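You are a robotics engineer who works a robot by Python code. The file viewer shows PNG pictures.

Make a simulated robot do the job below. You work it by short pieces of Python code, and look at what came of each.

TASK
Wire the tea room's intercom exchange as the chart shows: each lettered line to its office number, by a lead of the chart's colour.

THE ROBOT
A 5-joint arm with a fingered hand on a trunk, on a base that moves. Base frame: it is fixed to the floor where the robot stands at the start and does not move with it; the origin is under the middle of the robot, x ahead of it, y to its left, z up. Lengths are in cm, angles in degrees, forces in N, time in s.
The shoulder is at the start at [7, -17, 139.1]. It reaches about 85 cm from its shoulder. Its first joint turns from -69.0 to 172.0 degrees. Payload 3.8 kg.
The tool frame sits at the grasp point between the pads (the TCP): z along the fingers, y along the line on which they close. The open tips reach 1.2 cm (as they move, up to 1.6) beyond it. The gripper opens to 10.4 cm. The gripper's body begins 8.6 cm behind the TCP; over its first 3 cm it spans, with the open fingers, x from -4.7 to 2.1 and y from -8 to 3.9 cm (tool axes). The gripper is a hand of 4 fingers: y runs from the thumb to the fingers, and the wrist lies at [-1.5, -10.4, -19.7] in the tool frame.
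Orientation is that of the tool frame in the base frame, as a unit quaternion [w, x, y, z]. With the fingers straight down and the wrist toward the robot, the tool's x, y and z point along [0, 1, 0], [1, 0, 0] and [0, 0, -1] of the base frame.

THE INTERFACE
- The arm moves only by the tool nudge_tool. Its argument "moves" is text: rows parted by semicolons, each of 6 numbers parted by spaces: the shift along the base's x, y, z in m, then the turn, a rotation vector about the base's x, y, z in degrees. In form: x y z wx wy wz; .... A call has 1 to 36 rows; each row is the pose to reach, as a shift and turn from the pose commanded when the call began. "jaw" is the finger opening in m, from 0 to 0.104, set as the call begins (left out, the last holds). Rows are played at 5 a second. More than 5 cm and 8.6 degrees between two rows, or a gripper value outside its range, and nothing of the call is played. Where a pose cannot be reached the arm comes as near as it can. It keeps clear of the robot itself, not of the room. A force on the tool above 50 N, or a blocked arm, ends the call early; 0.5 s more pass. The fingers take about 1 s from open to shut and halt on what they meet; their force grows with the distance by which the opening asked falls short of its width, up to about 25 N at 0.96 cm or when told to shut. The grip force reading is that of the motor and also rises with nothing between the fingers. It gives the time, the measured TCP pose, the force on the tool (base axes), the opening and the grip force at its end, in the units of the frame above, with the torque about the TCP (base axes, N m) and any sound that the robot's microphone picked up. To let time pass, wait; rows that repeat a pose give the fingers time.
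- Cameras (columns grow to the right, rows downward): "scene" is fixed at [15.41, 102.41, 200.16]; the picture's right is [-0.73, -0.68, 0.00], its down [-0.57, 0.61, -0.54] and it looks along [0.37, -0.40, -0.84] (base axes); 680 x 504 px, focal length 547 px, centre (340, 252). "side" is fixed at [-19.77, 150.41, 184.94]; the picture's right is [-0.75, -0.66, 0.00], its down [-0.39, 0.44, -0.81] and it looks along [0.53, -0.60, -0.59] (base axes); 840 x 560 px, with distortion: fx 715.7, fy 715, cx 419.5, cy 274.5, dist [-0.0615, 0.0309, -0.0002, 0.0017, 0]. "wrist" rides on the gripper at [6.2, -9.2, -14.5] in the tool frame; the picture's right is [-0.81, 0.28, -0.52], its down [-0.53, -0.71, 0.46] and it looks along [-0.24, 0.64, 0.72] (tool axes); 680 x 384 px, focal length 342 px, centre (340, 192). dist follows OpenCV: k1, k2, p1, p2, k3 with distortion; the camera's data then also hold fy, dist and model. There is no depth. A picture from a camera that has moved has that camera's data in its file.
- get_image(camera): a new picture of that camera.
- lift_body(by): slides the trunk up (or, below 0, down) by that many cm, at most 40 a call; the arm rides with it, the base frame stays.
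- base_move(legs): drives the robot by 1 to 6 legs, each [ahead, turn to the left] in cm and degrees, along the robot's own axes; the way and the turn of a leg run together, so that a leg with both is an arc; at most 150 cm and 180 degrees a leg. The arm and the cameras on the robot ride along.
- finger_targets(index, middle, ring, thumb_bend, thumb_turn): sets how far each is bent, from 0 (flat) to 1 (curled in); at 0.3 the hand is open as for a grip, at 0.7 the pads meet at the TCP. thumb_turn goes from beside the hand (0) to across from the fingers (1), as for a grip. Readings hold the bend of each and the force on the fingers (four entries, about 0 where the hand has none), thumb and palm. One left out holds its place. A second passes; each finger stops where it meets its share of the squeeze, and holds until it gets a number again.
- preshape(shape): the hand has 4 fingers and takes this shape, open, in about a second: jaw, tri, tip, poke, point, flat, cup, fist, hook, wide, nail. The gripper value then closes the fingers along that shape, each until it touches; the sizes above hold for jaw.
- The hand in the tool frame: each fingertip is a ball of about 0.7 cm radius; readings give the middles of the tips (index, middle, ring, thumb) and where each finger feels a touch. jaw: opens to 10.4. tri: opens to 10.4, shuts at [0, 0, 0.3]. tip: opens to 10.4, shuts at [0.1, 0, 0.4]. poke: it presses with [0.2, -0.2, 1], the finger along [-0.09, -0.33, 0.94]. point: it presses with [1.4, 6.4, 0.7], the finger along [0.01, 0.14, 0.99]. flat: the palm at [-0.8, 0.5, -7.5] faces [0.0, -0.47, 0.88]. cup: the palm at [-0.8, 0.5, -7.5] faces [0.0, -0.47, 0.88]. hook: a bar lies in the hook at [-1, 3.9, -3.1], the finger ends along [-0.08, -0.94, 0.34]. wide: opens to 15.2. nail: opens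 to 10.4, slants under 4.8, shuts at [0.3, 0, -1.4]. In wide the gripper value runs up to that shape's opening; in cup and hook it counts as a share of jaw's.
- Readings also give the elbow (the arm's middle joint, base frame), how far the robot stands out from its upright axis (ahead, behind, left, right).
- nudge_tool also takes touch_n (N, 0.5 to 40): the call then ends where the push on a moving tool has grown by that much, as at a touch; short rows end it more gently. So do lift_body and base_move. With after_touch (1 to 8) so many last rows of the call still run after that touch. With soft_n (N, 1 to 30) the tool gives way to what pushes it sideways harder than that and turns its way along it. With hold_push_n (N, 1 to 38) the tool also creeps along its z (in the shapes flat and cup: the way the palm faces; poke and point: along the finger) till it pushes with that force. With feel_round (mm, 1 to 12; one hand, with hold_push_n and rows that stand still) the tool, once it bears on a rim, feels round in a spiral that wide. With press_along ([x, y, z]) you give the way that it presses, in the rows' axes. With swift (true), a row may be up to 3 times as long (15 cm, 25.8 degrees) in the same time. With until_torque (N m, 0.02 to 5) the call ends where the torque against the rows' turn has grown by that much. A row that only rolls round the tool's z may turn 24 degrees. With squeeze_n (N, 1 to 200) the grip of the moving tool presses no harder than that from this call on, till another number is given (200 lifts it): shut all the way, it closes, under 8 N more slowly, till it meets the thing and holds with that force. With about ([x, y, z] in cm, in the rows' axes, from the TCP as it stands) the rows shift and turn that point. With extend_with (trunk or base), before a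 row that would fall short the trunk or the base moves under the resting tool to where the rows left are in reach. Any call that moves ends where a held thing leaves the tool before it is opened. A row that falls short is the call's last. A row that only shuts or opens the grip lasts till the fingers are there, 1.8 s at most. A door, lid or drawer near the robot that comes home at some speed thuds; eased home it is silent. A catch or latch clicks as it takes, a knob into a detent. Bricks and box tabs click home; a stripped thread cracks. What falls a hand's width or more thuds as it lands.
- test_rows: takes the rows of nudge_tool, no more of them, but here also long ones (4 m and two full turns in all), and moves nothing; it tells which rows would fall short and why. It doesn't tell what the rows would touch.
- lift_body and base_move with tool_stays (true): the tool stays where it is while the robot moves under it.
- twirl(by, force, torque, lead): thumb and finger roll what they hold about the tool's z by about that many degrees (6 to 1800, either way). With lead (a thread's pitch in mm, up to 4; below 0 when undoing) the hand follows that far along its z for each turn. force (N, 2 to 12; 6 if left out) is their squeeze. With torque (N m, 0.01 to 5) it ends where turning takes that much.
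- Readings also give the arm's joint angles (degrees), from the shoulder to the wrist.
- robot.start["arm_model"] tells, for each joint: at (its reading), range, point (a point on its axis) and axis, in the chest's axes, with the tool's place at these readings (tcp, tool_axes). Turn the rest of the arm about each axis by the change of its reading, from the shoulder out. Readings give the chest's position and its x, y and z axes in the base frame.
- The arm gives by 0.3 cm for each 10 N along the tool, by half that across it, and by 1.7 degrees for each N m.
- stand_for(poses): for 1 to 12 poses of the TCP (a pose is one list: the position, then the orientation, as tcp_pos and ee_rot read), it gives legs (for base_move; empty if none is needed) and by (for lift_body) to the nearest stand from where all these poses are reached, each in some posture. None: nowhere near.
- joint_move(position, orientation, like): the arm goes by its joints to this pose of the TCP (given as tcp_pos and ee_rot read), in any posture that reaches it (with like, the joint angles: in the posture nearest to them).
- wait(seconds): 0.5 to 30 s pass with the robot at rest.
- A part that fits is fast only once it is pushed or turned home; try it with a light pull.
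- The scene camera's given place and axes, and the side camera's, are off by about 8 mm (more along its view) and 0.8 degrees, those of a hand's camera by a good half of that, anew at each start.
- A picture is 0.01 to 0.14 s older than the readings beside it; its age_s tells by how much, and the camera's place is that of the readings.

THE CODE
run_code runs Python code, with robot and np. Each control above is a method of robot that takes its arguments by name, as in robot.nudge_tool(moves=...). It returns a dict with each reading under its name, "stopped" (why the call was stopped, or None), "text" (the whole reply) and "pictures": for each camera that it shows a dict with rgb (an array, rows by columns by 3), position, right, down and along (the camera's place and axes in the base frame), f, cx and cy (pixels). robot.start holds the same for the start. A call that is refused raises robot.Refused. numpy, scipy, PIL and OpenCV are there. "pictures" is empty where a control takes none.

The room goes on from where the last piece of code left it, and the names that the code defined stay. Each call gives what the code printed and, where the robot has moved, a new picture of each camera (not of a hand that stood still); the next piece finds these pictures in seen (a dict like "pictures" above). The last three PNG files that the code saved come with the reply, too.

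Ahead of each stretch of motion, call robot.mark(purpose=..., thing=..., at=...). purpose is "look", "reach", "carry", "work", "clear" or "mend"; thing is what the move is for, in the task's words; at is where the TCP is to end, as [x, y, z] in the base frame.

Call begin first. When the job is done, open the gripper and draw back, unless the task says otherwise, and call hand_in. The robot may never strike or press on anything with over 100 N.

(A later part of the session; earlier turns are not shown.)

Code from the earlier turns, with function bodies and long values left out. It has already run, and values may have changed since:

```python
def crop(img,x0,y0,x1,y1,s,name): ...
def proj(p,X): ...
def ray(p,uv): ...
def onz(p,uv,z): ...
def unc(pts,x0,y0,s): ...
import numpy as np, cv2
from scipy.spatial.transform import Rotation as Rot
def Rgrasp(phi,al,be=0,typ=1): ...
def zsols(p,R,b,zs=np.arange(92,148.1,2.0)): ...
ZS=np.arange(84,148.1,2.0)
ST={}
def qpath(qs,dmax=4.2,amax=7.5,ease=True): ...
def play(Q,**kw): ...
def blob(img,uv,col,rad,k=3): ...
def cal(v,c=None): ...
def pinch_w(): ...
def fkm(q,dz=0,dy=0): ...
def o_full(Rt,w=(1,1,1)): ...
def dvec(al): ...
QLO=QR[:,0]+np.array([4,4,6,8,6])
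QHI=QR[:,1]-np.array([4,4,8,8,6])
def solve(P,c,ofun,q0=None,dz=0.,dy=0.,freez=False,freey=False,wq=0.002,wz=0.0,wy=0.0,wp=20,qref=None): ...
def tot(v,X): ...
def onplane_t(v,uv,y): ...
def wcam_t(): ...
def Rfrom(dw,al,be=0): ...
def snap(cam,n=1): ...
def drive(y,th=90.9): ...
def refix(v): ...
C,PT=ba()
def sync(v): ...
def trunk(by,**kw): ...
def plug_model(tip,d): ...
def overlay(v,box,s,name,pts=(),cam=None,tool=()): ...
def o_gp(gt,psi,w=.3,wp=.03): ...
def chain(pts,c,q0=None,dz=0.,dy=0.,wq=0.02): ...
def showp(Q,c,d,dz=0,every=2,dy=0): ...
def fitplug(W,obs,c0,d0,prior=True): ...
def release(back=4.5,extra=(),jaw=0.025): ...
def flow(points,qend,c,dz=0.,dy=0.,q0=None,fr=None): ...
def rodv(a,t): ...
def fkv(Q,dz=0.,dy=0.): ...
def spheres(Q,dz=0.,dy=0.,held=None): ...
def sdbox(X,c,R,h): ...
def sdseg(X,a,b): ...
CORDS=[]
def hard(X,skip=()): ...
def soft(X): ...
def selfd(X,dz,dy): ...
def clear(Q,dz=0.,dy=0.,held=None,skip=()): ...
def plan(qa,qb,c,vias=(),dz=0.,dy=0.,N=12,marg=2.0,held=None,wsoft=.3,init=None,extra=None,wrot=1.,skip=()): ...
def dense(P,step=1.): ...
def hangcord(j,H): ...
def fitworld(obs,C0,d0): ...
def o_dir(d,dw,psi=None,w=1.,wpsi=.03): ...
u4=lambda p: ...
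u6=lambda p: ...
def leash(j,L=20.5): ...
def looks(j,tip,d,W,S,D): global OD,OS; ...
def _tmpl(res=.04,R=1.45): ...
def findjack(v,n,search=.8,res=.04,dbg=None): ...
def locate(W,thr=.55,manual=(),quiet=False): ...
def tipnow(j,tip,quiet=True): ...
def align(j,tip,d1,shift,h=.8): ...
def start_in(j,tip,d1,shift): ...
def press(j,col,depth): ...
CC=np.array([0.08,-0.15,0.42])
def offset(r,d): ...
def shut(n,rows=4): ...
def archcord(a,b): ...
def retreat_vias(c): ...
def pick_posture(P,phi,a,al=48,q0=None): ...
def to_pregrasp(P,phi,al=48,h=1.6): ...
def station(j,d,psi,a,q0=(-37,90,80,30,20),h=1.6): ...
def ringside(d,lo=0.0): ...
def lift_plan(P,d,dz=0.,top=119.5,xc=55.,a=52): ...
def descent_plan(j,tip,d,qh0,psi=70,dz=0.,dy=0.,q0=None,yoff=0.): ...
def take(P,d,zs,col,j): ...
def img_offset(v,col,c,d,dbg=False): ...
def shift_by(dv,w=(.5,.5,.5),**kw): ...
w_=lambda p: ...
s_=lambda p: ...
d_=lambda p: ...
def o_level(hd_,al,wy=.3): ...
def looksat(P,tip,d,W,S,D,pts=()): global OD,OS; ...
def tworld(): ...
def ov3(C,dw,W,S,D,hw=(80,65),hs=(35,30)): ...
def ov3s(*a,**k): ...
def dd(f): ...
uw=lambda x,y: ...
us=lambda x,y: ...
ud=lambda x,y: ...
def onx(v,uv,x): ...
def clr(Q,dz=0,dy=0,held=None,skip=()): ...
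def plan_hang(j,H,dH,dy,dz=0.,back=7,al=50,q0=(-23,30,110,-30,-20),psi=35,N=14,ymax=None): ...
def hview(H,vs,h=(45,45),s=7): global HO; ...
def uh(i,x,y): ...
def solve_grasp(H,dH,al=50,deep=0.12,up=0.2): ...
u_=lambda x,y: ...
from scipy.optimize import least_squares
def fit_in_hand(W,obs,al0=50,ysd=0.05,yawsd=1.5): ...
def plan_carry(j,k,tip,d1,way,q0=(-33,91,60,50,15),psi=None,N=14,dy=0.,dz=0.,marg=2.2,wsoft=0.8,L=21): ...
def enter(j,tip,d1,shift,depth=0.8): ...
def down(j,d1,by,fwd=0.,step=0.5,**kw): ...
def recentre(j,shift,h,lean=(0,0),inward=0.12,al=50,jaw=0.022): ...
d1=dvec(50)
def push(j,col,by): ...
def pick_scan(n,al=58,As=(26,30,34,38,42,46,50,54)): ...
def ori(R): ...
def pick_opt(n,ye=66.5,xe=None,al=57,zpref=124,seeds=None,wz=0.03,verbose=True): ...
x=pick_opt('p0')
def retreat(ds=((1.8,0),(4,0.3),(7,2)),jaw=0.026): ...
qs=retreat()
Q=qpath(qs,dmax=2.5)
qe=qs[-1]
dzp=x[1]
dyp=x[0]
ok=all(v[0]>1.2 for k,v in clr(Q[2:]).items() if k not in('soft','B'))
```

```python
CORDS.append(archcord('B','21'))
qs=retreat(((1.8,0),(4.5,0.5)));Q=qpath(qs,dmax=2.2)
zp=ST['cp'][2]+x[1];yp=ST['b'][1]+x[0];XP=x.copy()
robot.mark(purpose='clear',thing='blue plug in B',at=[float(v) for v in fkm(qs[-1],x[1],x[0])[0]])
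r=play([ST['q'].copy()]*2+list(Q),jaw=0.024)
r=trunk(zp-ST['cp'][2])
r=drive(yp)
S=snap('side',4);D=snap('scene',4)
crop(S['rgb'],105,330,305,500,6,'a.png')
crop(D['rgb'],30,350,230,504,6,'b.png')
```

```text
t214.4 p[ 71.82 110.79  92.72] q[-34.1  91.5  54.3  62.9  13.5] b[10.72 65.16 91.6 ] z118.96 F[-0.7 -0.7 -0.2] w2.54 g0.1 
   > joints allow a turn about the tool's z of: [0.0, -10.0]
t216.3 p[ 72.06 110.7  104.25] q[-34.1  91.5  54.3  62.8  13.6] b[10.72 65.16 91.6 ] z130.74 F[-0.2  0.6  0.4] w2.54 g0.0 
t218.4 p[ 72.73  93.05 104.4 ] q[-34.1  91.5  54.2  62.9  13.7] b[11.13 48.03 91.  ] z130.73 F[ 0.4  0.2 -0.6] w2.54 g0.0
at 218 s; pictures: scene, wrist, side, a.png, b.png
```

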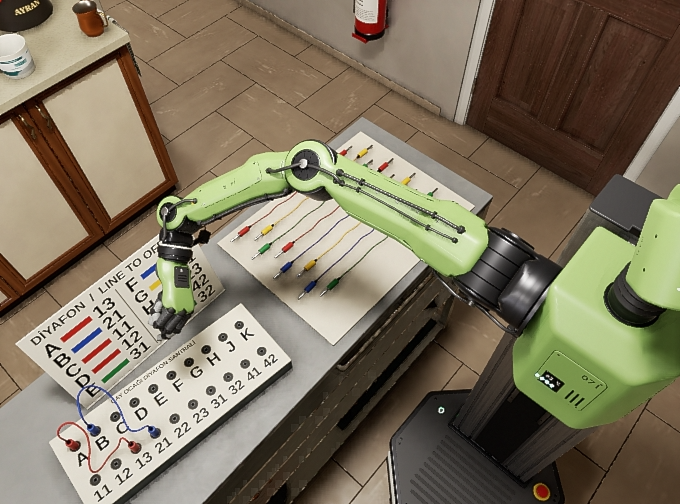

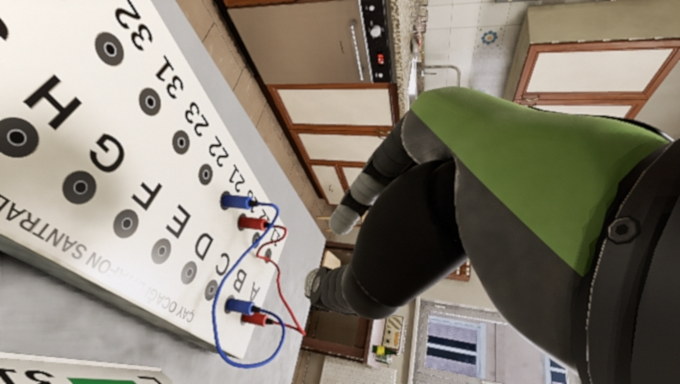

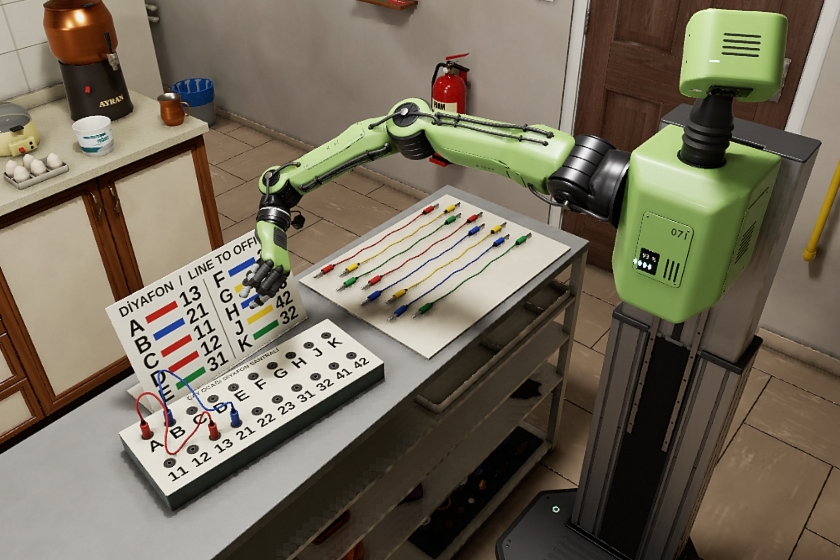

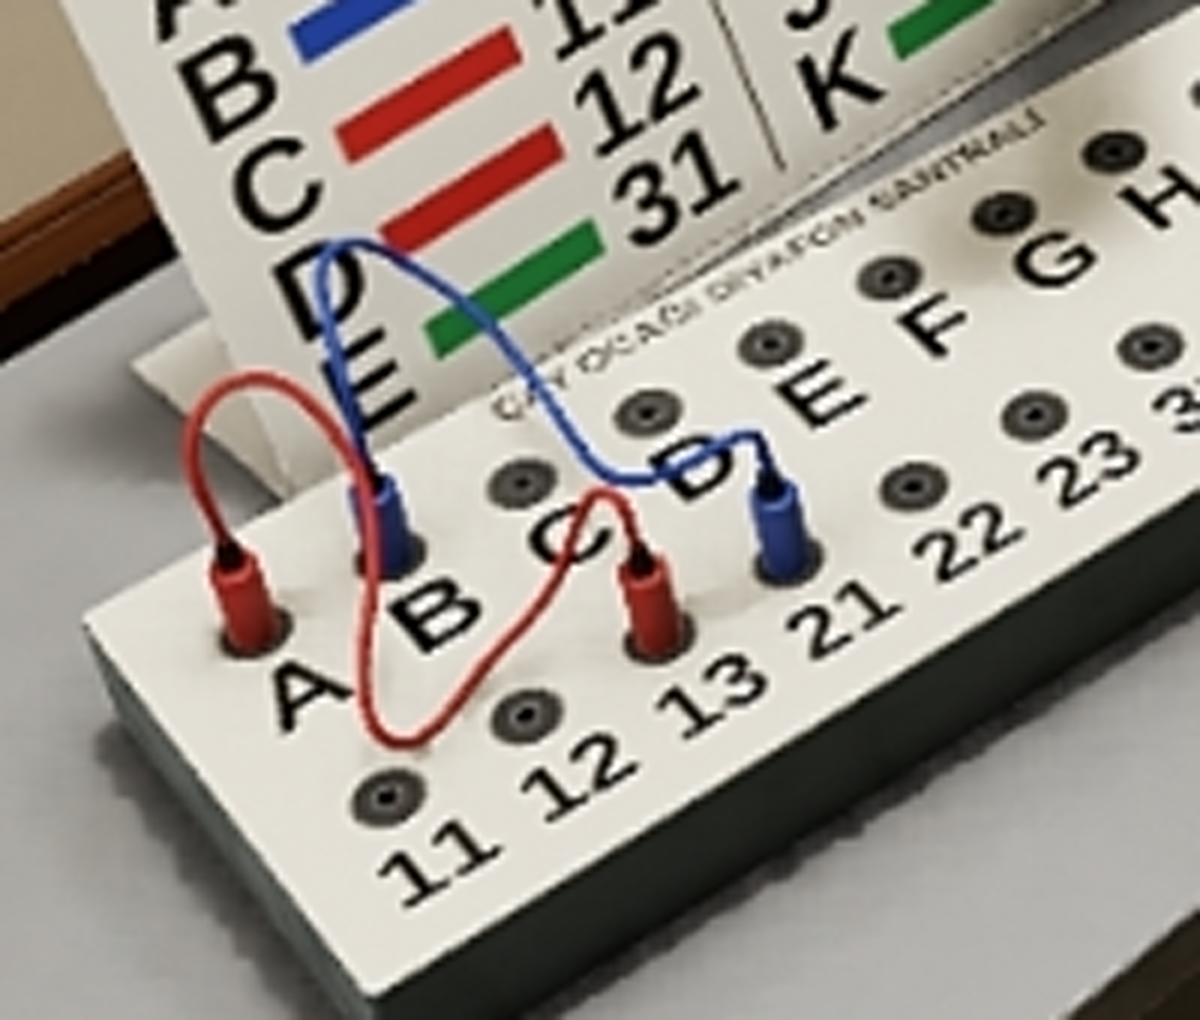

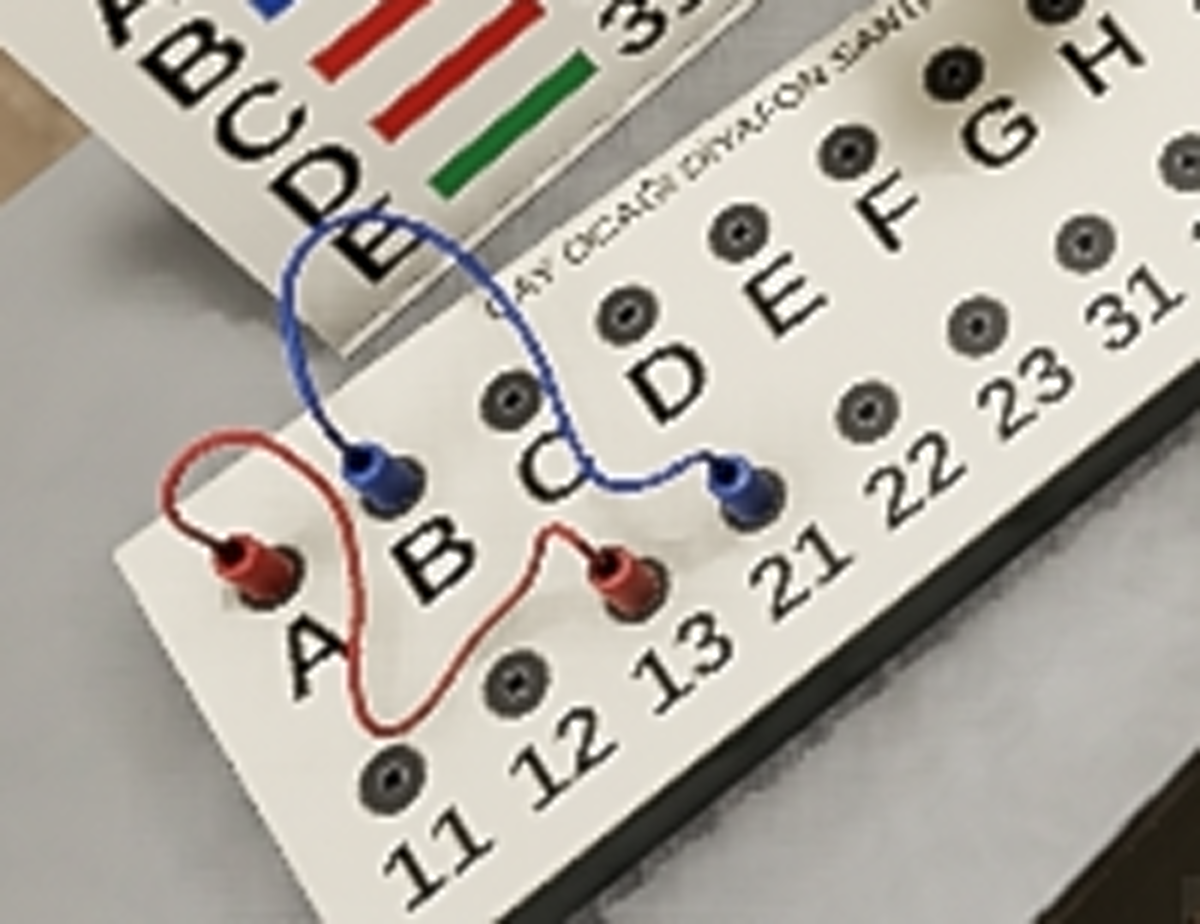

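```python
from scipy.interpolate import splprep,splev
def rays_(v,uv):
    c=cal(v);r=np.array(ray(c,np.array(uv))).reshape(-1,3);return np.array(c['position']),r/np.linalg.norm(r,axis=1)[:,None]
def cord3d(v1,p1,v2,p2,n=120):
    def rs(p):
        p=np.array(p,float);t,_=splprep(p.T,s=0,k=min(3,len(p)-1));return np.array(splev(np.linspace(0,1,n),t)).T
    o1,r1=rays_(v1,rs(p1));o2,r2=rays_(v2,rs(p2))
    N=np.cross(r1[:,None],r2[None]);N/=np.linalg.norm(N,axis=2)[...,None];C=np.abs(N@(o2-o1))
    A=np.full((n,n),1e9);A[0,0]=C[0,0];B={}
    for i in range(n):
        for j in range(n):
            if i+j==0: continue
            c=[(A[i-1,j-1] if i and j else 1e9,(i-1,j-1)),((A[i-1,j]+.03) if i else 1e9,(i-1,j)),((A[i,j-1]+.03) if j else 1e9,(i,j-1))]
            m=min(c);A[i,j]=m[0]+C[i,j];B[i,j]=m[1]
    ij=(n-1,n-1);P=[]
    while True:
        i,j=ij;a=np.linalg.lstsq(np.c_[r1[i],-r2[j]],o2-o1,rcond=None)[0];P.append((o1+a[0]*r1[i]+o2+a[1]*r2[j])/2)
        if ij==(0,0):break
        ij=B[ij]
    P=np.array(P[::-1]);k=np.ones(9)/9
    P=np.array([np.convolve(np.pad(P[:,i],4,'edge'),k,'valid') for i in range(3)]).T
    print('len %.1f'%np.linalg.norm(np.diff(P,axis=0),axis=1).sum());return P
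sA=lambda L: unc(L,105,330,6);dA=lambda L: unc(L,30,350,6)
cb=cord3d(S,sA([(368,468),(335,370),(322,290),(350,241),(420,266),(490,322),(550,410),(600,470),(635,482),(690,458),(745,433),(768,468)]),
          D,dA([(345,450),(300,385),(287,310),(315,236),(378,214),(460,250),(520,325),(560,420),(595,478),(640,485),(700,457),(718,464)]))
cr=cord3d(S,sA([(225,540),(192,470),(203,405),(250,376),(320,415),(368,490),(372,590),(363,690),(405,745),(470,690),(550,590),(600,491),(638,545)]),
          D,dA([(218,545),(172,505),(185,455),(240,436),(315,475),(352,550),(357,630),(360,700),(390,733),(445,690),(520,595),(553,528),(597,560)]))
np.set_printoptions(linewidth=170)
print(np.round(cb[::9],1).tolist());print(np.round(cr[::9],1).tolist())
for n in ('C','D','11','12'): print(n,PT[n],[round(float(np.linalg.norm((c-PT[n])[:,:2],axis=1).min()),1) for c in (cr,cb)])
CORDS[:]=[cr[::2],cb[::2]]
crop(D['rgb'],205,205,365,355,7,'a.png');crop(S['rgb'],290,245,450,365,7,'b.png')
```

```text
len 32.0
len 30.4
[[73.7, 113.7, 91.3], [73.8, 113.5, 93.3], [75.0, 113.2, 94.4], [76.6, 112.3, 95.1], [78.5, 111.1, 94.4], [79.1, 109.5, 93.9], [79.0, 108.1, 91.9], [77.6, 107.4, 90.7], [76.0, 107.3, 89.8], [74.1, 107.5, 89.1], [71.9, 108.0, 89.1], [69.3, 108.6, 90.1], [66.6, 108.5, 91.4], [64.9, 107.5, 92.9], [64.4, 106.0, 92.6]]
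[[74.2, 118.3, 91.6], [74.6, 118.2, 93.9], [75.0, 116.9, 95.5], [74.4, 115.3, 95.4], [73.1, 114.6, 94.0], [71.3, 114.8, 93.0], [69.8, 115.7, 91.7], [69.4, 116.9, 89.7], [67.9, 118.0, 89.3], [66.5, 117.9, 88.0], [66.4, 116.0, 88.1], [66.2, 114.1, 89.2], [66.6, 112.2, 89.9], [66.2, 110.7, 92.2], [65.2, 110.1, 92.0]]
C [ 73.27 109.31  87.14] [5.3, 1.5]
D [ 72.82 104.84  87.14] [8.9, 2.9]
11 [ 65.72 119.09  87.14] [1.4, 9.5]
12 [ 65.27 114.63  87.14] [0.9, 6.3]
at 218 s; pictures: a.png, b.png
```

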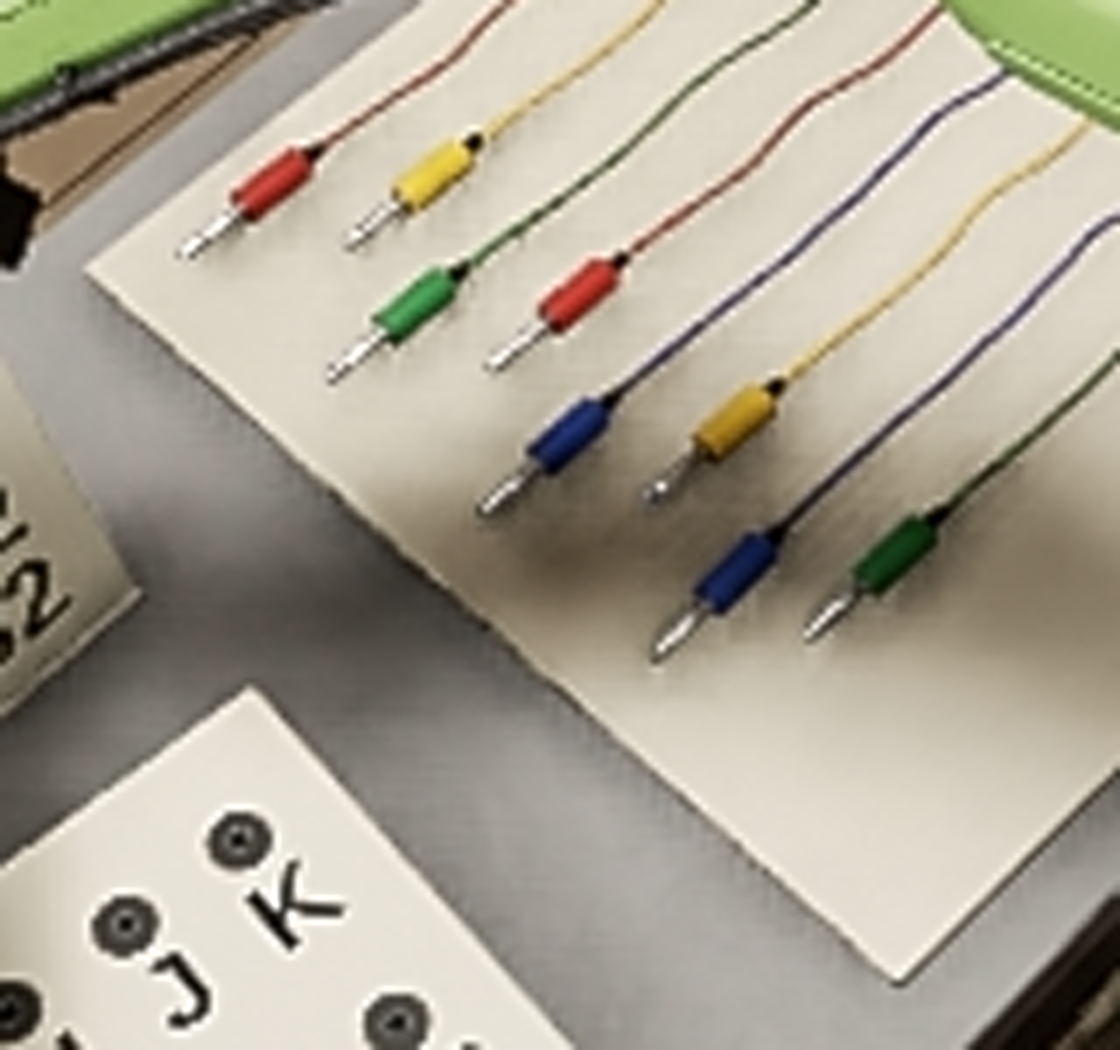

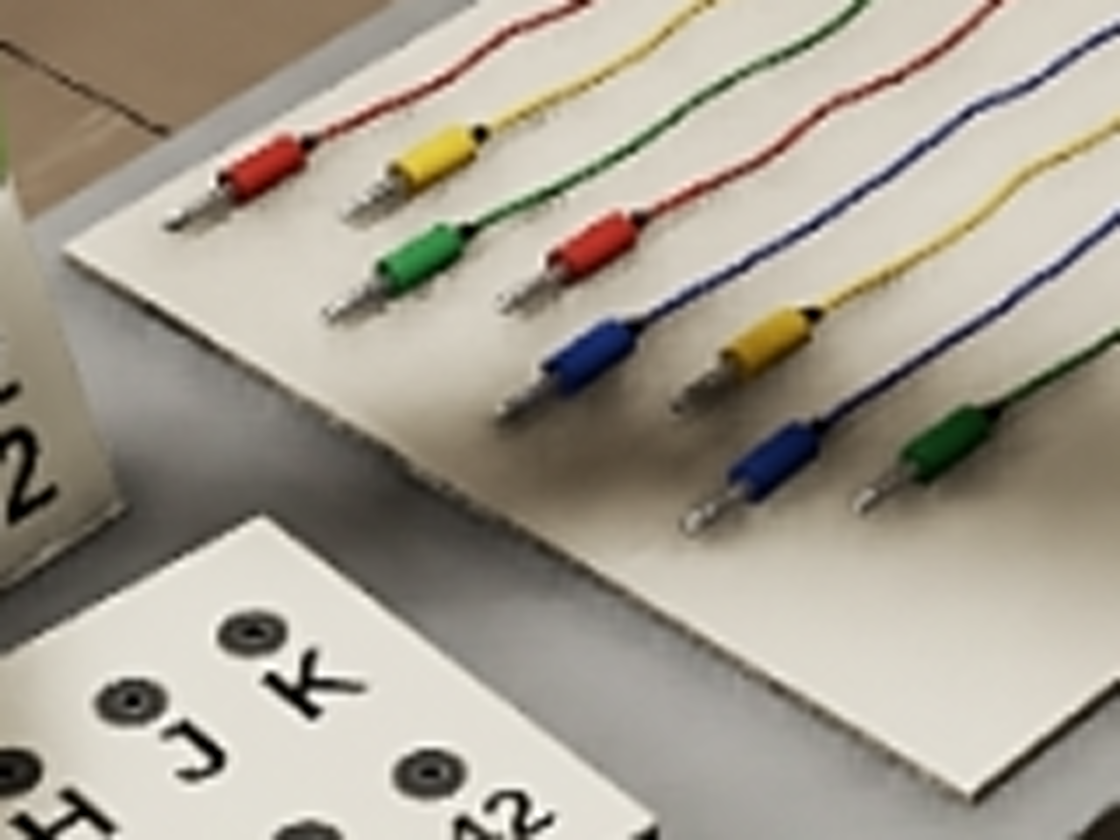

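```python
sA=lambda L: unc(L,290,245,7);dA=lambda L: unc(L,205,205,7)
def tri2(a,b,vS=None,vD=None):
    o1,r1=rays_(vS or S,a);o2,r2=rays_(vD or D,b);s=np.linalg.lstsq(np.c_[r1[0],-r2[0]],o2-o1,rcond=None)[0]
    A=o1+s[0]*r1[0];B=o2+s[1]*r2[0];return (A+B)/2,np.linalg.norm(A-B)
M1=tri2(sA([(62,246)]),dA([(84,270)]));M2=tri2(sA([(973,793)]),dA([(898,979)]));print(M1,M2)
for z in (82.9,83.1): print(z,onz(cal(S),sA([(62,246),(973,793)]),z),onz(cal(D),dA([(84,270),(898,979)]),z))
COLP=dict(p0='red',p1='yellow',p2='green',p3='red',p4='blue',p5='yellow',p6='blue',p7='green')
for n,c in COLP.items():
    a=blob(S['rgb'],proj(cal(S),PT[n][None])[0],c,8);b=blob(D['rgb'],proj(cal(D),PT[n][None])[0],c,8)
    print(n,tri2([a],[b]),onz(cal(D),b,83.6),onz(cal(S),a,83.6))
```

```text
(array([93.69, 65.65, 83.29]), np.float64(0.00147989041018311)) (array([52.31, 65.7 , 82.87]), np.float64(0.09898379857431472))
82.9 [[94.12 65.33 82.9 ]
 [52.25 65.7  82.9 ]] [[93.95 65.53 82.9 ]
 [52.35 65.74 82.9 ]]
83.1 [[93.9  65.49 83.1 ]
 [52.11 65.86 83.1 ]] [[93.81 65.59 83.1 ]
 [52.28 65.8  83.1 ]]
p0 (array([91.02, 58.44, 83.96]), np.float64(0.0013446427006429883)) [[91.26 58.31 83.6 ]] [[91.41 58.12 83.6 ]]
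p1 (array([86.93, 54.11, 83.9 ]), np.float64(0.04048157830198141)) [[87.1  53.98 83.6 ]] [[87.27 53.84 83.6 ]]
p2 (array([83.09, 58.54, 83.96]), np.float64(0.022376800669289203)) [[83.29 58.4  83.6 ]] [[83.47 58.22 83.6 ]]
p3 (array([79.06, 54.18, 83.95]), np.float64(0.019708450042314505)) [[79.26 54.04 83.6 ]] [[79.4  53.84 83.6 ]]
p4 (array([74.94, 58.65, 83.99]), np.float64(0.02550978850076294)) [[75.13 58.5  83.6 ]] [[75.32 58.31 83.6 ]]
p5 (array([71.07, 54.25, 83.78]), np.float64(0.05660975331927674)) [[71.13 54.17 83.6 ]] [[71.25 54.1  83.6 ]]
p6 (array([66.7 , 58.58, 83.85]), np.float64(0.028830981802428924)) [[66.8  58.48 83.6 ]] [[66.92 58.36 83.6 ]]
p7 (array([63.08, 54.35, 83.88]), np.float64(0.013980172375193115)) [[63.2  54.24 83.6 ]] [[63.3  54.09 83.6 ]]
at 218 s; pictures: none, as the robot has not moved
```

```python
def o_pick(ph=90,al=57,w=(1/9,1/5,1/2.5)):
    return lambda R:(ori(R)-[ph,al,0])*np.array(w)
def plan_pick(n,x,dz=0.,dy=0.,h=2.6,way=None,N=16):
    P=np.array([PT[n][0],PT[n][1],84.0])
    q1,_,_,c=solve(P,CC,o_pick(),q0=x[2:7],dz=dz,dy=dy);R=fkm(q1)[1]
    qp,_,_,c2=solve(P+[0,0,h*.9]-0.3*h*np.array([0,1,0]),CC,o_pick(),q0=q1,dz=dz,dy=dy)
    print('grasp',np.round(q1),ori(R),round(c,2),'pre',np.round(qp),ori(fkm(qp)[1]),round(c2,2),clr([q1],dz,dy))
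    p,R=fkm(qp,dz,dy);Pp=p+R@CC
    vias=[(N-1,Pp+[0,-0.6,2.2],(1,1,1)),(N-2,Pp+[0,-1.,5],(.3,.3,.6))]+(way or [])
    K=plan(ST['q'],qp,CC,vias=vias,N=N,marg=3.5,dz=dz,dy=dy)
    Q=qpath(K,dmax=4.2);print(len(Q),clr(Q,dz,dy))
    return Q,q1,qp
PT['p0']=np.array([91.05,58.45,83.8]);PT['p3']=np.array([79.1,54.15,83.8])
Q,q1,qp=plan_pick('p0',XP);showp(Q,CC,dvec(57))
```

```text
grasp [-30.  59.  12.  34. 139.] [92.48 56.48 -0.14] 0.05 pre [-31.  60.   8.  42. 139.] [95.99 55.65 -0.3 ] 0.27 {'table': (2.1, 0, 9), 'mat': (1.8, 0, 9)}
25 {'chart': (3.5, 11, 9)}
[-34  90  53  64  16] pinch [ 73.2  92.3 103.2] pin [-0.12 -0.16 -0.98] g [ 0.72 -0.07  0.69] psi 79
[-36  86  49  66  26] pinch [74.2 88.1 99.9] pin [-0.32 -0.23 -0.92] g [ 0.59 -0.2   0.78] psi 80
[-37  82  46  68  36] pinch [75.1 83.8 96.8] pin [-0.51 -0.25 -0.83] g [ 0.43 -0.3   0.85] psi 84
[-38  77  41  70  46] pinch [75.8 79.3 93.9] pin [-0.67 -0.22 -0.71] g [ 0.26 -0.35  0.9 ] psi 91
[-39  74  37  71  56] pinch [76.4 74.7 91.5] pin [-0.81 -0.15 -0.57] g [ 0.08 -0.35  0.93] psi 103
[-40  70  31  72  67] pinch [77.5 70.4 89.9] pin [-0.89 -0.03 -0.45] g [-0.08 -0.32  0.94] psi 117
[-40  68  25  71  78] pinch [79.6 66.9 89.5] pin [-0.93  0.14 -0.35] g [-0.2  -0.26  0.95] psi 126
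[-39  68  20  69  90] pinch [82.2 64.3 89.8] pin [-0.9   0.34 -0.29] g [-0.27 -0.19  0.94] psi 130
[-39  68  15  65 101] pinch [85.  62.1 90.4] pin [-0.81  0.54 -0.24] g [-0.32 -0.13  0.94] psi 128
[-39  67  11  60 113] pinch [87.7 60.  91. ] pin [-0.67  0.72 -0.2 ] g [-0.36 -0.08  0.93] psi 122
[-38  66   8  55 124] pinch [90.  58.  90.9] pin [-0.48  0.87 -0.15] g [-0.41 -0.06  0.91] psi 112
[-35  63   8  47 133] pinch [91.  57.2 88.6] pin [-0.26  0.96 -0.07] g [-0.49 -0.03  0.87] psi 102
[-31  60   8  42 139] pinch [91.1 57.7 86.3] pin [-0.1   0.99  0.02] g [-0.56  0.01  0.83] psi 96
[-31  60   8  42 139] pinch [91.1 57.7 86.3] pin [-0.1   0.99  0.02] g [-0.56  0.01  0.83] psi 96
at 218 s; pictures: none, as the robot has not moved
```

```python
def psolve(P,ofun,q0,dz=0.,dy=0.,c=None,el=20,we=0.25):
    c=CC if c is None else c
    def res(q):
        p,R=fkm(q,dz,dy);return np.r_[(p+R@c-P)*15,ofun(R),max(0,el-q[2])*we,(q-q0)*0.002]
    q0=np.array(q0,float)
    s=least_squares(res,np.clip(q0,QLO+.1,QHI-.1),bounds=(QLO,QHI));return s.x,s.cost
for dz in (0,-2,-4):
  for P in ([91.05,57.7,86.3],[91.05,58.45,84.0],[91.05,62.5,84.0],[91.05,66.5,84.0],[91.05,66.5,83.4]):
    q,c=psolve(np.array(P),o_pick(),XP[2:7],dz);print(dz,P,np.round(q),ori(fkm(q)[1]),round(c,2))
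```

```text
0 [91.05, 57.7, 86.3] [-39.  63.  18.  36. 142.] [97.67 60.46 -2.25] 1.2
0 [91.05, 58.45, 84.0] [-36.  61.  19.  30. 142.] [93.08 59.34 -1.18] 0.32
0 [91.05, 62.5, 84.0] [-33.  61.  22.  27. 142.] [93.54 56.71 -0.34] 0.09
0 [91.05, 66.5, 84.0] [-36.  64.  34.  14. 147.] [90.57 57.13 -0.11] 0.0
0 [91.05, 66.5, 83.4] [-34.  63.  33.  13. 147.] [89.15 56.73  0.19] 0.01
-2 [91.05, 57.7, 86.3] [-41.  65.  16.  41. 142.] [101.38  60.91  -2.98] 2.28
-2 [91.05, 58.45, 84.0] [-38.  63.  18.  35. 142.] [97.3  59.78 -1.93] 0.9
-2 [91.05, 62.5, 84.0] [-34.  63.  20.  33. 141.] [97.8  56.33 -0.73] 0.43
-2 [91.05, 66.5, 84.0] [-37.  66.  30.  22. 146.] [96.3 57.1 -0.8] 0.3
-2 [91.05, 66.5, 83.4] [-37.  65.  32.  20. 147.] [94.56 57.34 -0.67] 0.17
-4 [91.05, 57.7, 86.3] [-43.  67.  14.  46. 142.] [104.69  61.32  -3.66] 3.75
-4 [91.05, 58.45, 84.0] [-40.  65.  17.  40. 142.] [101.09  60.24  -2.65] 1.86
-4 [91.05, 62.5, 84.0] [-37.  65.  19.  38. 142.] [101.65  56.82  -1.38] 1.02
-4 [91.05, 66.5, 84.0] [-37.  67.  26.  31. 144.] [101.13  55.96  -1.  ] 0.87
-4 [91.05, 66.5, 83.4] [-37.  67.  27.  29. 145.] [99.83 56.31 -0.96] 0.68
at 218 s; pictures: none, as the robot has not moved
```

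```python
QLO[2]=14
def plan_pick(n,q0,dz=0.,dy=0.,h=2.6,way=None,N=16):
    P=np.array([PT[n][0],PT[n][1],84.0])
    q1,c=psolve(P,o_pick(),q0,dz,dy)
    qp,c2=psolve(P+[0,-0.3*h,h*.9],o_pick(),q1,dz,dy)
    print('grasp',np.round(q1),ori(fkm(q1)[1]),round(c,2),'pre',np.round(qp),ori(fkm(qp)[1]),round(c2,2),clr([q1],dz,dy))
    p,R=fkm(qp,dz,dy);Pp=p+R@CC
    vias=[(N-1,Pp+[-.3,-0.3,2.],(.7,.7,1))]+(way or [])
    ex=lambda P,R: np.maximum(0,np.minimum(93,Pp[2]+0.8*np.linalg.norm((P-Pp)[...,:2],axis=-1))-P[...,2])*0.6
    K=plan(ST['q'],qp,CC,vias=vias,N=N,marg=3.5,dz=dz,dy=dy,extra=ex)
    Q=qpath(K,dmax=4.4,amax=8);print(len(Q),clr(Q,dz,dy))
    return Q,q1,qp
Q,q1,qp=plan_pick('p0',XP[2:7]);showp(Q,CC,dvec(57),every=3)
if clr(Q).get('chart',(9,))[0]>2.5:
    robot.mark(purpose='reach',thing='red lead',at=[float(v) for v in fkm(q1)[0]])
    r=play(Q,jaw=0.023)
    W=snap('wrist',3);S=snap('side',3);D=snap('scene',3)
    hview(PT['p0'],[W,S],h=(75,55),s=6)
```

```text
grasp [-36.  61.  19.  30. 142.] [93.08 59.34 -1.18] 0.32 pre [-39.  63.  17.  36. 142.] [97.73 60.49 -2.27] 1.23 {'table': (2.3, 0, 9), 'mat': (2.0, 0, 9)}
23 {'chart': (3.6, 11, 9)}
[-34  91  53  64  17] pinch [ 73.4  92.2 103.5] pin [-0.12 -0.16 -0.98] g [ 0.72 -0.08  0.69] psi 79
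[-36  85  43  72  35] pinch [ 75.7  85.4 100.3] pin [-0.45 -0.25 -0.86] g [ 0.48 -0.28  0.83] psi 84
[-37  80  34  78  53] pinch [77.4 78.1 97.6] pin [-0.72 -0.22 -0.65] g [ 0.19 -0.37  0.91] psi 99
[-39  75  25  81  71] pinch [78.9 71.  95.4] pin [-0.9  -0.07 -0.42] g [-0.1  -0.34  0.93] psi 122
[-40  72  18  77  88] pinch [81.6 66.1 93.8] pin [-0.94  0.22 -0.28] g [-0.28 -0.22  0.93] psi 134
[-40  69  15  67 105] pinch [85.2 62.7 92.2] pin [-0.81  0.54 -0.21] g [-0.35 -0.11  0.93] psi 132
[-41  67  14  54 122] pinch [88.6 59.5 90.1] pin [-0.55  0.82 -0.17] g [-0.4  -0.03  0.92] psi 121
[-40  64  16  39 139] pinch [91.  57.5 87.1] pin [-0.2   0.98 -0.09] g [-0.47  0.03  0.88] psi 104
[-39  63  17  36 142] pinch [91.1 57.7 86.3] pin [-0.14  0.99 -0.06] g [-0.49  0.04  0.87] psi 102
t223.4 p[91.37 57.38 86.62] q[-39.8  63.2  17.8  36.3 142.7] b[11.13 48.03 91.  ] z130.64 F[ 0.8 -0.3  0.7] w2.12 g0.0 
   > joints allow a turn about the tool's z of: [0.0, 0.0]
at 223 s; pictures: scene, wrist, side, a.png
```

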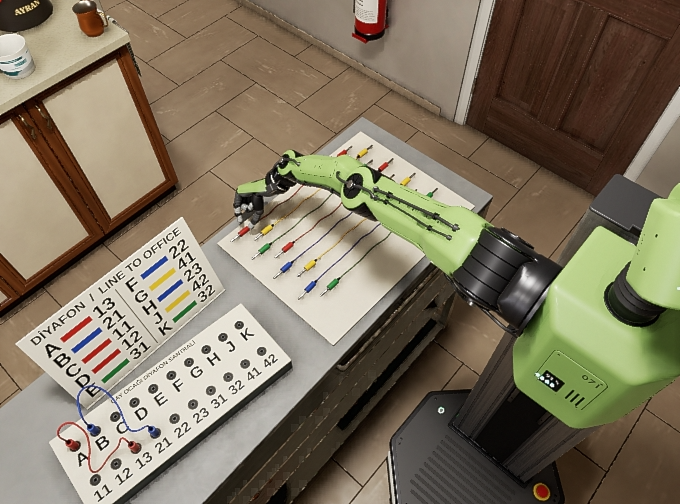

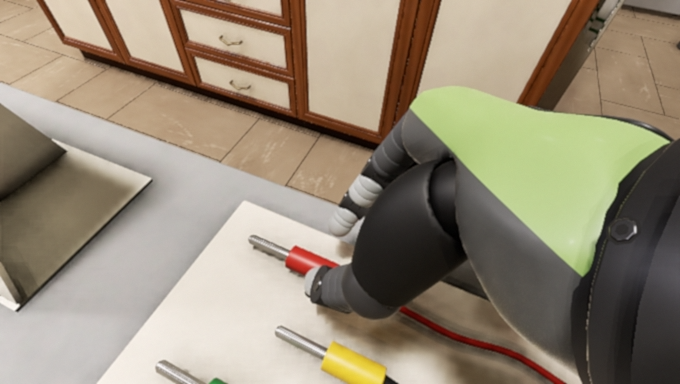

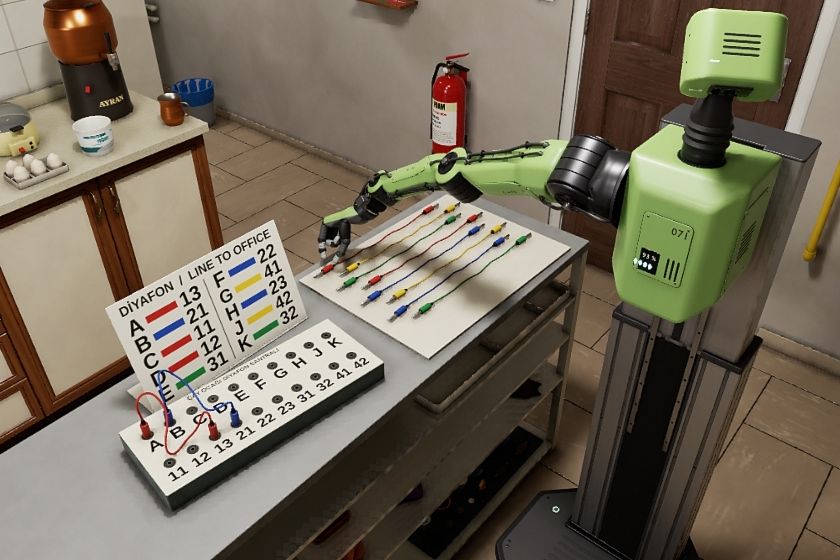

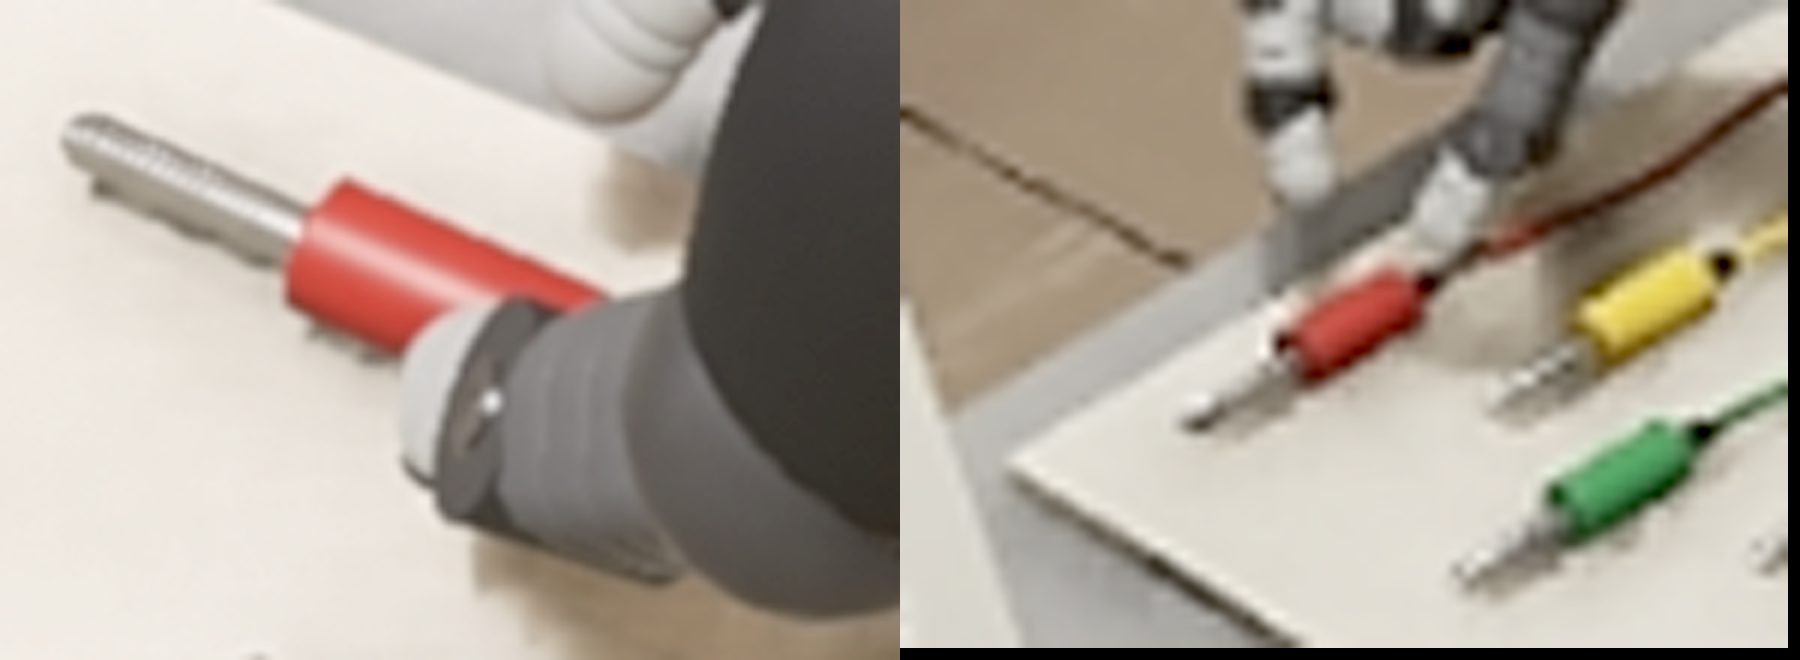

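```python
for z in (83.6,83.8):
    a=onz(cal(W),np.array([uh(0,92,142),uh(0,320,243)]),z);d=(a[0]-a[1]);print(z,a,np.linalg.norm(d),'centre',a[1]-1.5*d/np.linalg.norm(d),onz(cal(W),np.array([(244,201.),(98,383.)]),z-.7))
    print('p1',onz(cal(W),blob(W['rgb'],np.array([353,363.]),'yellow',20),z))
print(fkm(ST['q'])[0],ST['p'],W['tp'])
overlay(S,(305,235,365,290),16,'a.png',pts=np.array(tworld()+[PT['p0']]))
```

```text
83.6 [[91.48 62.94 83.6 ]
 [91.46 60.19 83.6 ]] 2.752708841641634 centre [91.45 58.69 83.6 ] [[94.18 65.56 82.9 ]
 [81.5  65.65 82.9 ]]
p1 [[87.32 54.33 83.6 ]]
83.8 [[91.39 62.85 83.8 ]
 [91.37 60.13 83.8 ]] 2.723893613119361 centre [91.36 58.63 83.8 ] [[94.07 65.44 83.1 ]
 [81.52 65.53 83.1 ]]
p1 [[87.27 54.33 83.8 ]]
[91.37 57.38 86.62] [91.37 57.38 86.62] [91.46 57.37 86.67]
at 223 s; pictures: a.png
```

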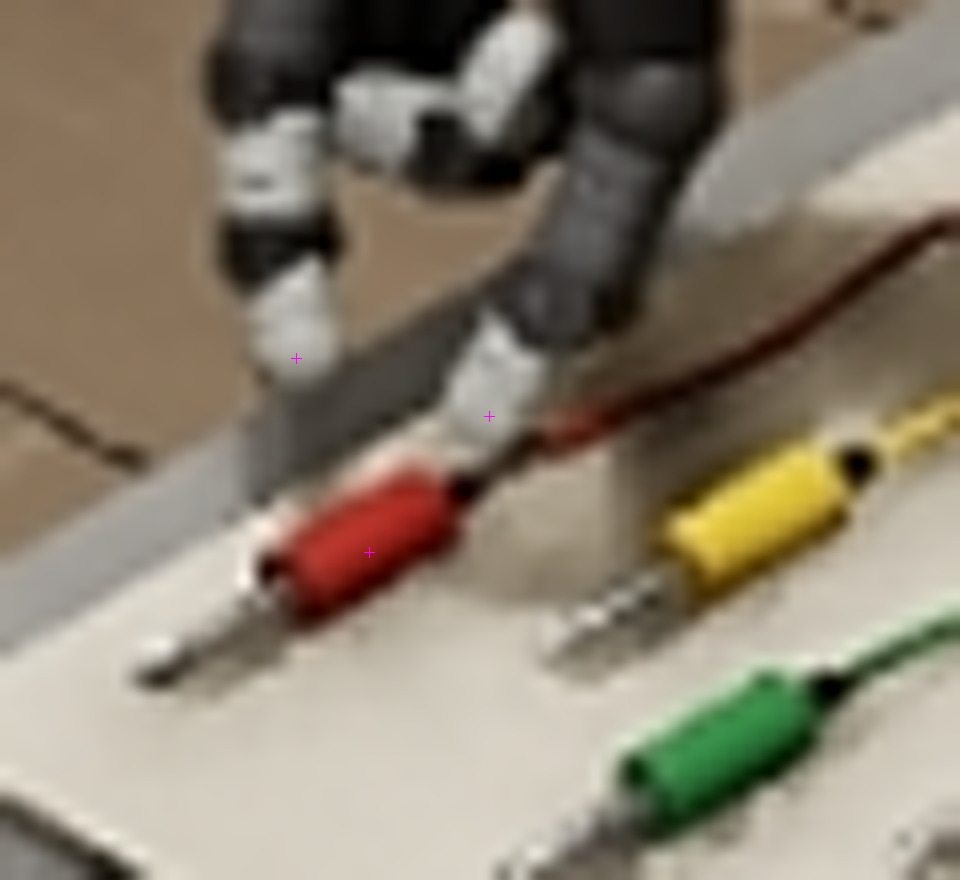

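```python
def rows_to(Ps,ofun,q=None):
    q=ST['q'] if q is None else q;qs=[]
    for P in Ps:
        q,c=psolve(np.array(P,float),ofun,q);qs.append(q)
    return qs
Pg=np.array([91.3,58.55,0])
qs=rows_to([Pg+[0,-.3,85.4],Pg+[0,0,84.6],Pg+[0,0,84.2],Pg+[0,0,83.85],Pg+[0,0,83.5]],o_pick())
r=play(qs,touch_n=2)
print('pinch',ST['p']+ST['R']@CC,tworld(),ori(ST['R']))
if r['stopped']:
    r=shut(3,3);print(offset(r,dvec(59)),pinch_w(),ST['finger forces'])
W=snap('wrist',3);S=snap('side',3)
hview(PT['p0'],[W,S],h=(75,55),s=6)
```

```text
t225.4 p[91.49 58.43 84.2 ] q[-35.   60.7  18.9  29.2 142.1] b[11.13 48.03 91.  ] z130.63 F[-0.1 -0.6 -0.1] w2.62 g0.1 STOP: stopped in row 5: the force on the tool changed by as much as was asked; the commanded pose now lies on the row's line, as far along as the tool got
   > joints allow a turn about the tool's z of: [10.0, 0.0]
   > stopped in row 5: the force on the tool changed by as much as was asked; the commanded pose now lies on the row's line, as far along as the tool got
pinch [91.32 58.71 83.88] [array([93.3 , 58.67, 83.99]), array([89.53, 58.45, 83.97])] [92.36 59.05 -0.94]
t227.5 p[91.49 58.43 84.24] q[-35.1  60.7  18.9  29.2 142.2] b[11.13 48.03 91.  ] z130.64 F[1.1 0.1 0.5] w1.38 g2.5 
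   > mean force: [-0.3, 0.05, 0.33]
   > touch: [[0.12, 0.91, 0.56], -, -, [0.02, -0.57, 0.4]]
   > joints allow a turn about the tool's z of: [10.0, 0.0]
0.23653391332445586 [91.55 58.65 83.96] [2.3, 0.0, 0.0, 0.0, 2.5, 0.1]
at 228 s; pictures: scene, wrist, side, a.png
```

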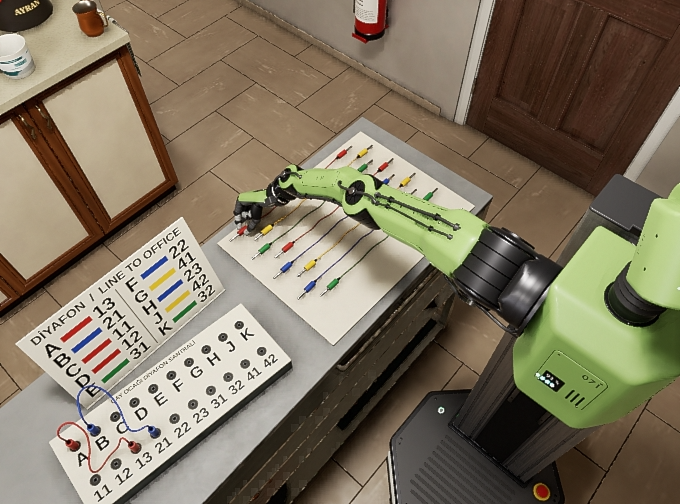

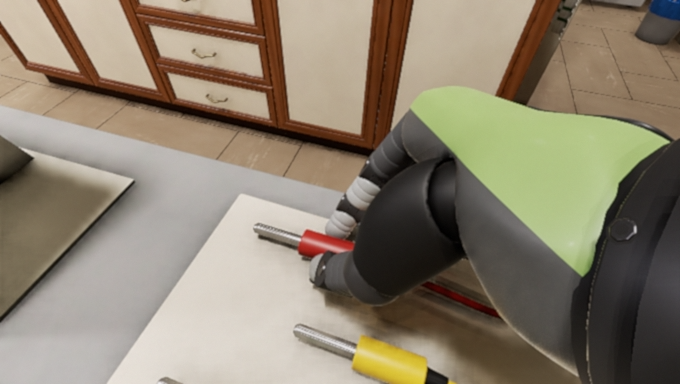

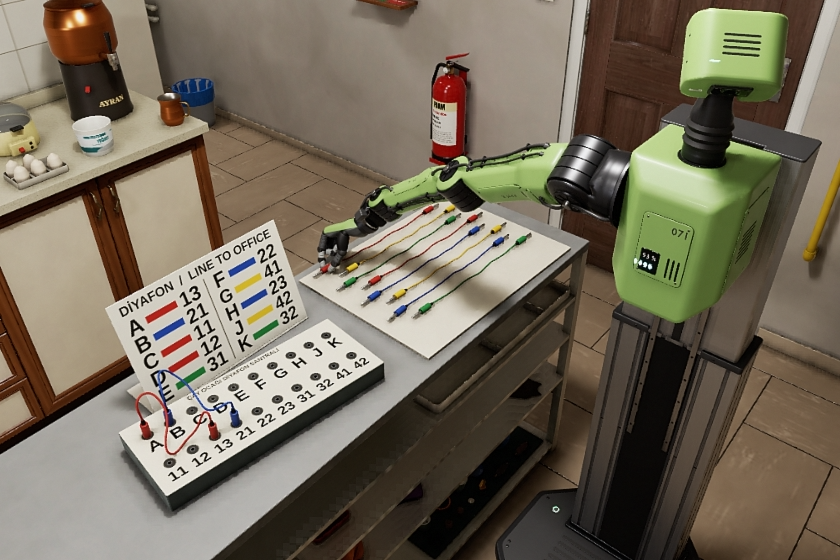

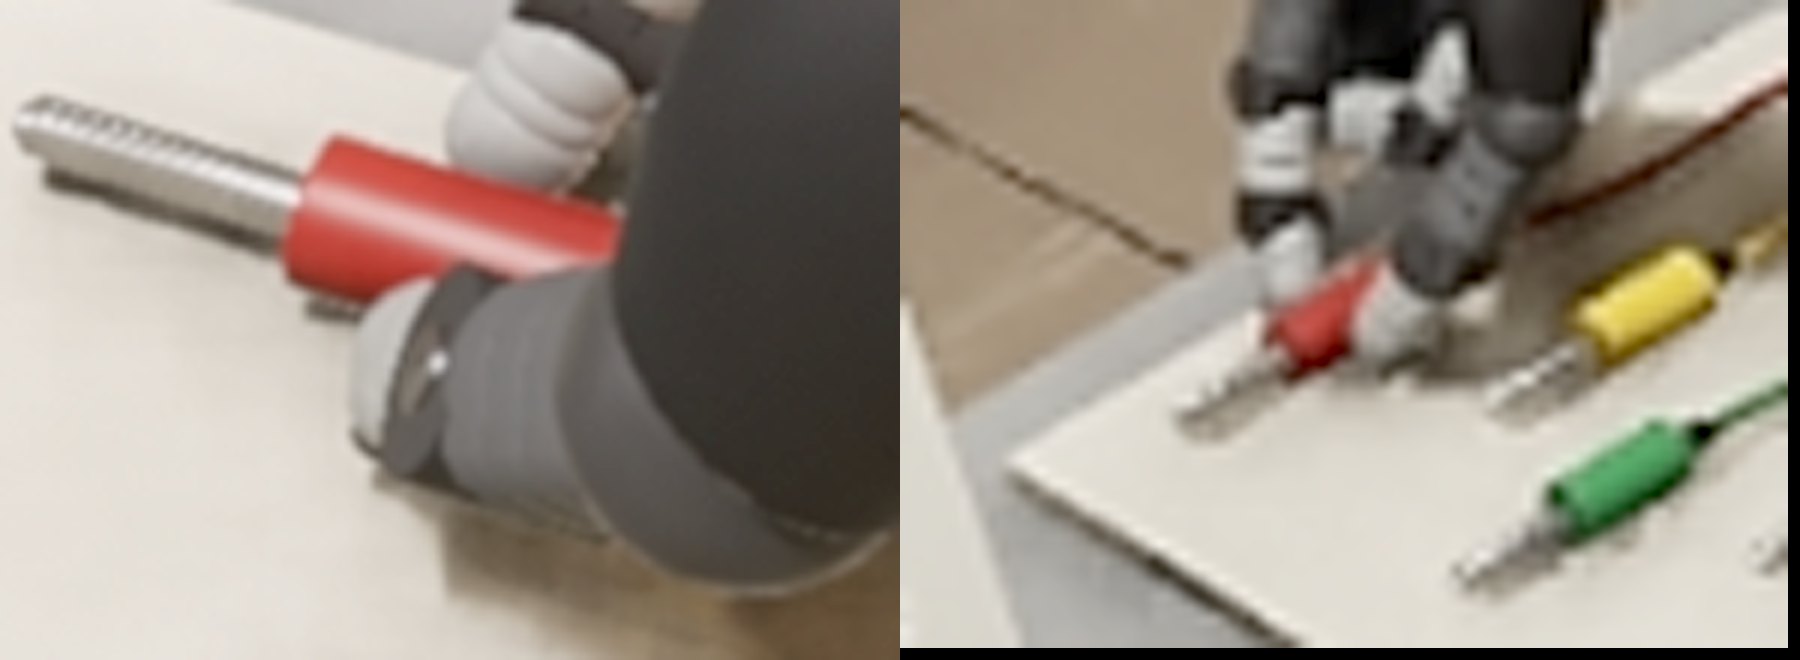

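```python
def slide(ye,al=57,dzz=0.04,**kw):
    p0,R0=fkm(ST['q']);P=p0+R0@CC;n=int(np.ceil((ye-P[1])/1.6))+1
    t=np.linspace(0,1,n+1)[1:];t=t*t*(3-2*t)*0.6+0.4*t
    o0=ori(R0);qs=[];q=ST['q']
    for f in t:
        o=o0+(np.array([90,al,0])-o0)*f
        q,c=psolve(P+[0,(ye-P[1])*f,dzz],lambda R:(ori(R)-o)*[1/7,1/3,1/1.5],q);qs.append(q)
    print('slide end',np.round(q),ori(fkm(q)[1]),round(c,2))
    return play(qs,**kw)
robot.mark(purpose='work',thing='red lead, slid to the mat edge',at=[91.4,66.2,84.2])
r=slide(66.45);print(offset(r,dvec(57)),pinch_w(),ST['finger forces'])
W=snap('wrist',3);S=snap('side',3)
hview(pinch_w(),[W,S],h=(75,55),s=6)
```

```text
slide end [-35.  64.  33.  14. 147.] [89.84 56.97  0.02] 0.0
t229.3 p[91.46 65.97 84.31] q[-35.7  63.9  33.4  13.7 147.4] b[11.13 48.03 91.  ] z130.64 F[ 0.3 -0.6 -0.8] w1.38 g3.4 
   > touch: [[0.06, 0.96, 0.54], -, -, [-0.15, -0.58, 0.44]]
   > joints allow a turn about the tool's z of: [0.0, 0.0]
0.39943534239290834 [91.54 66.2  84.04] [2.2, 0.0, 0.1, 0.0, 2.2, 0.1]
at 229 s; pictures: scene, wrist, side, a.png
```

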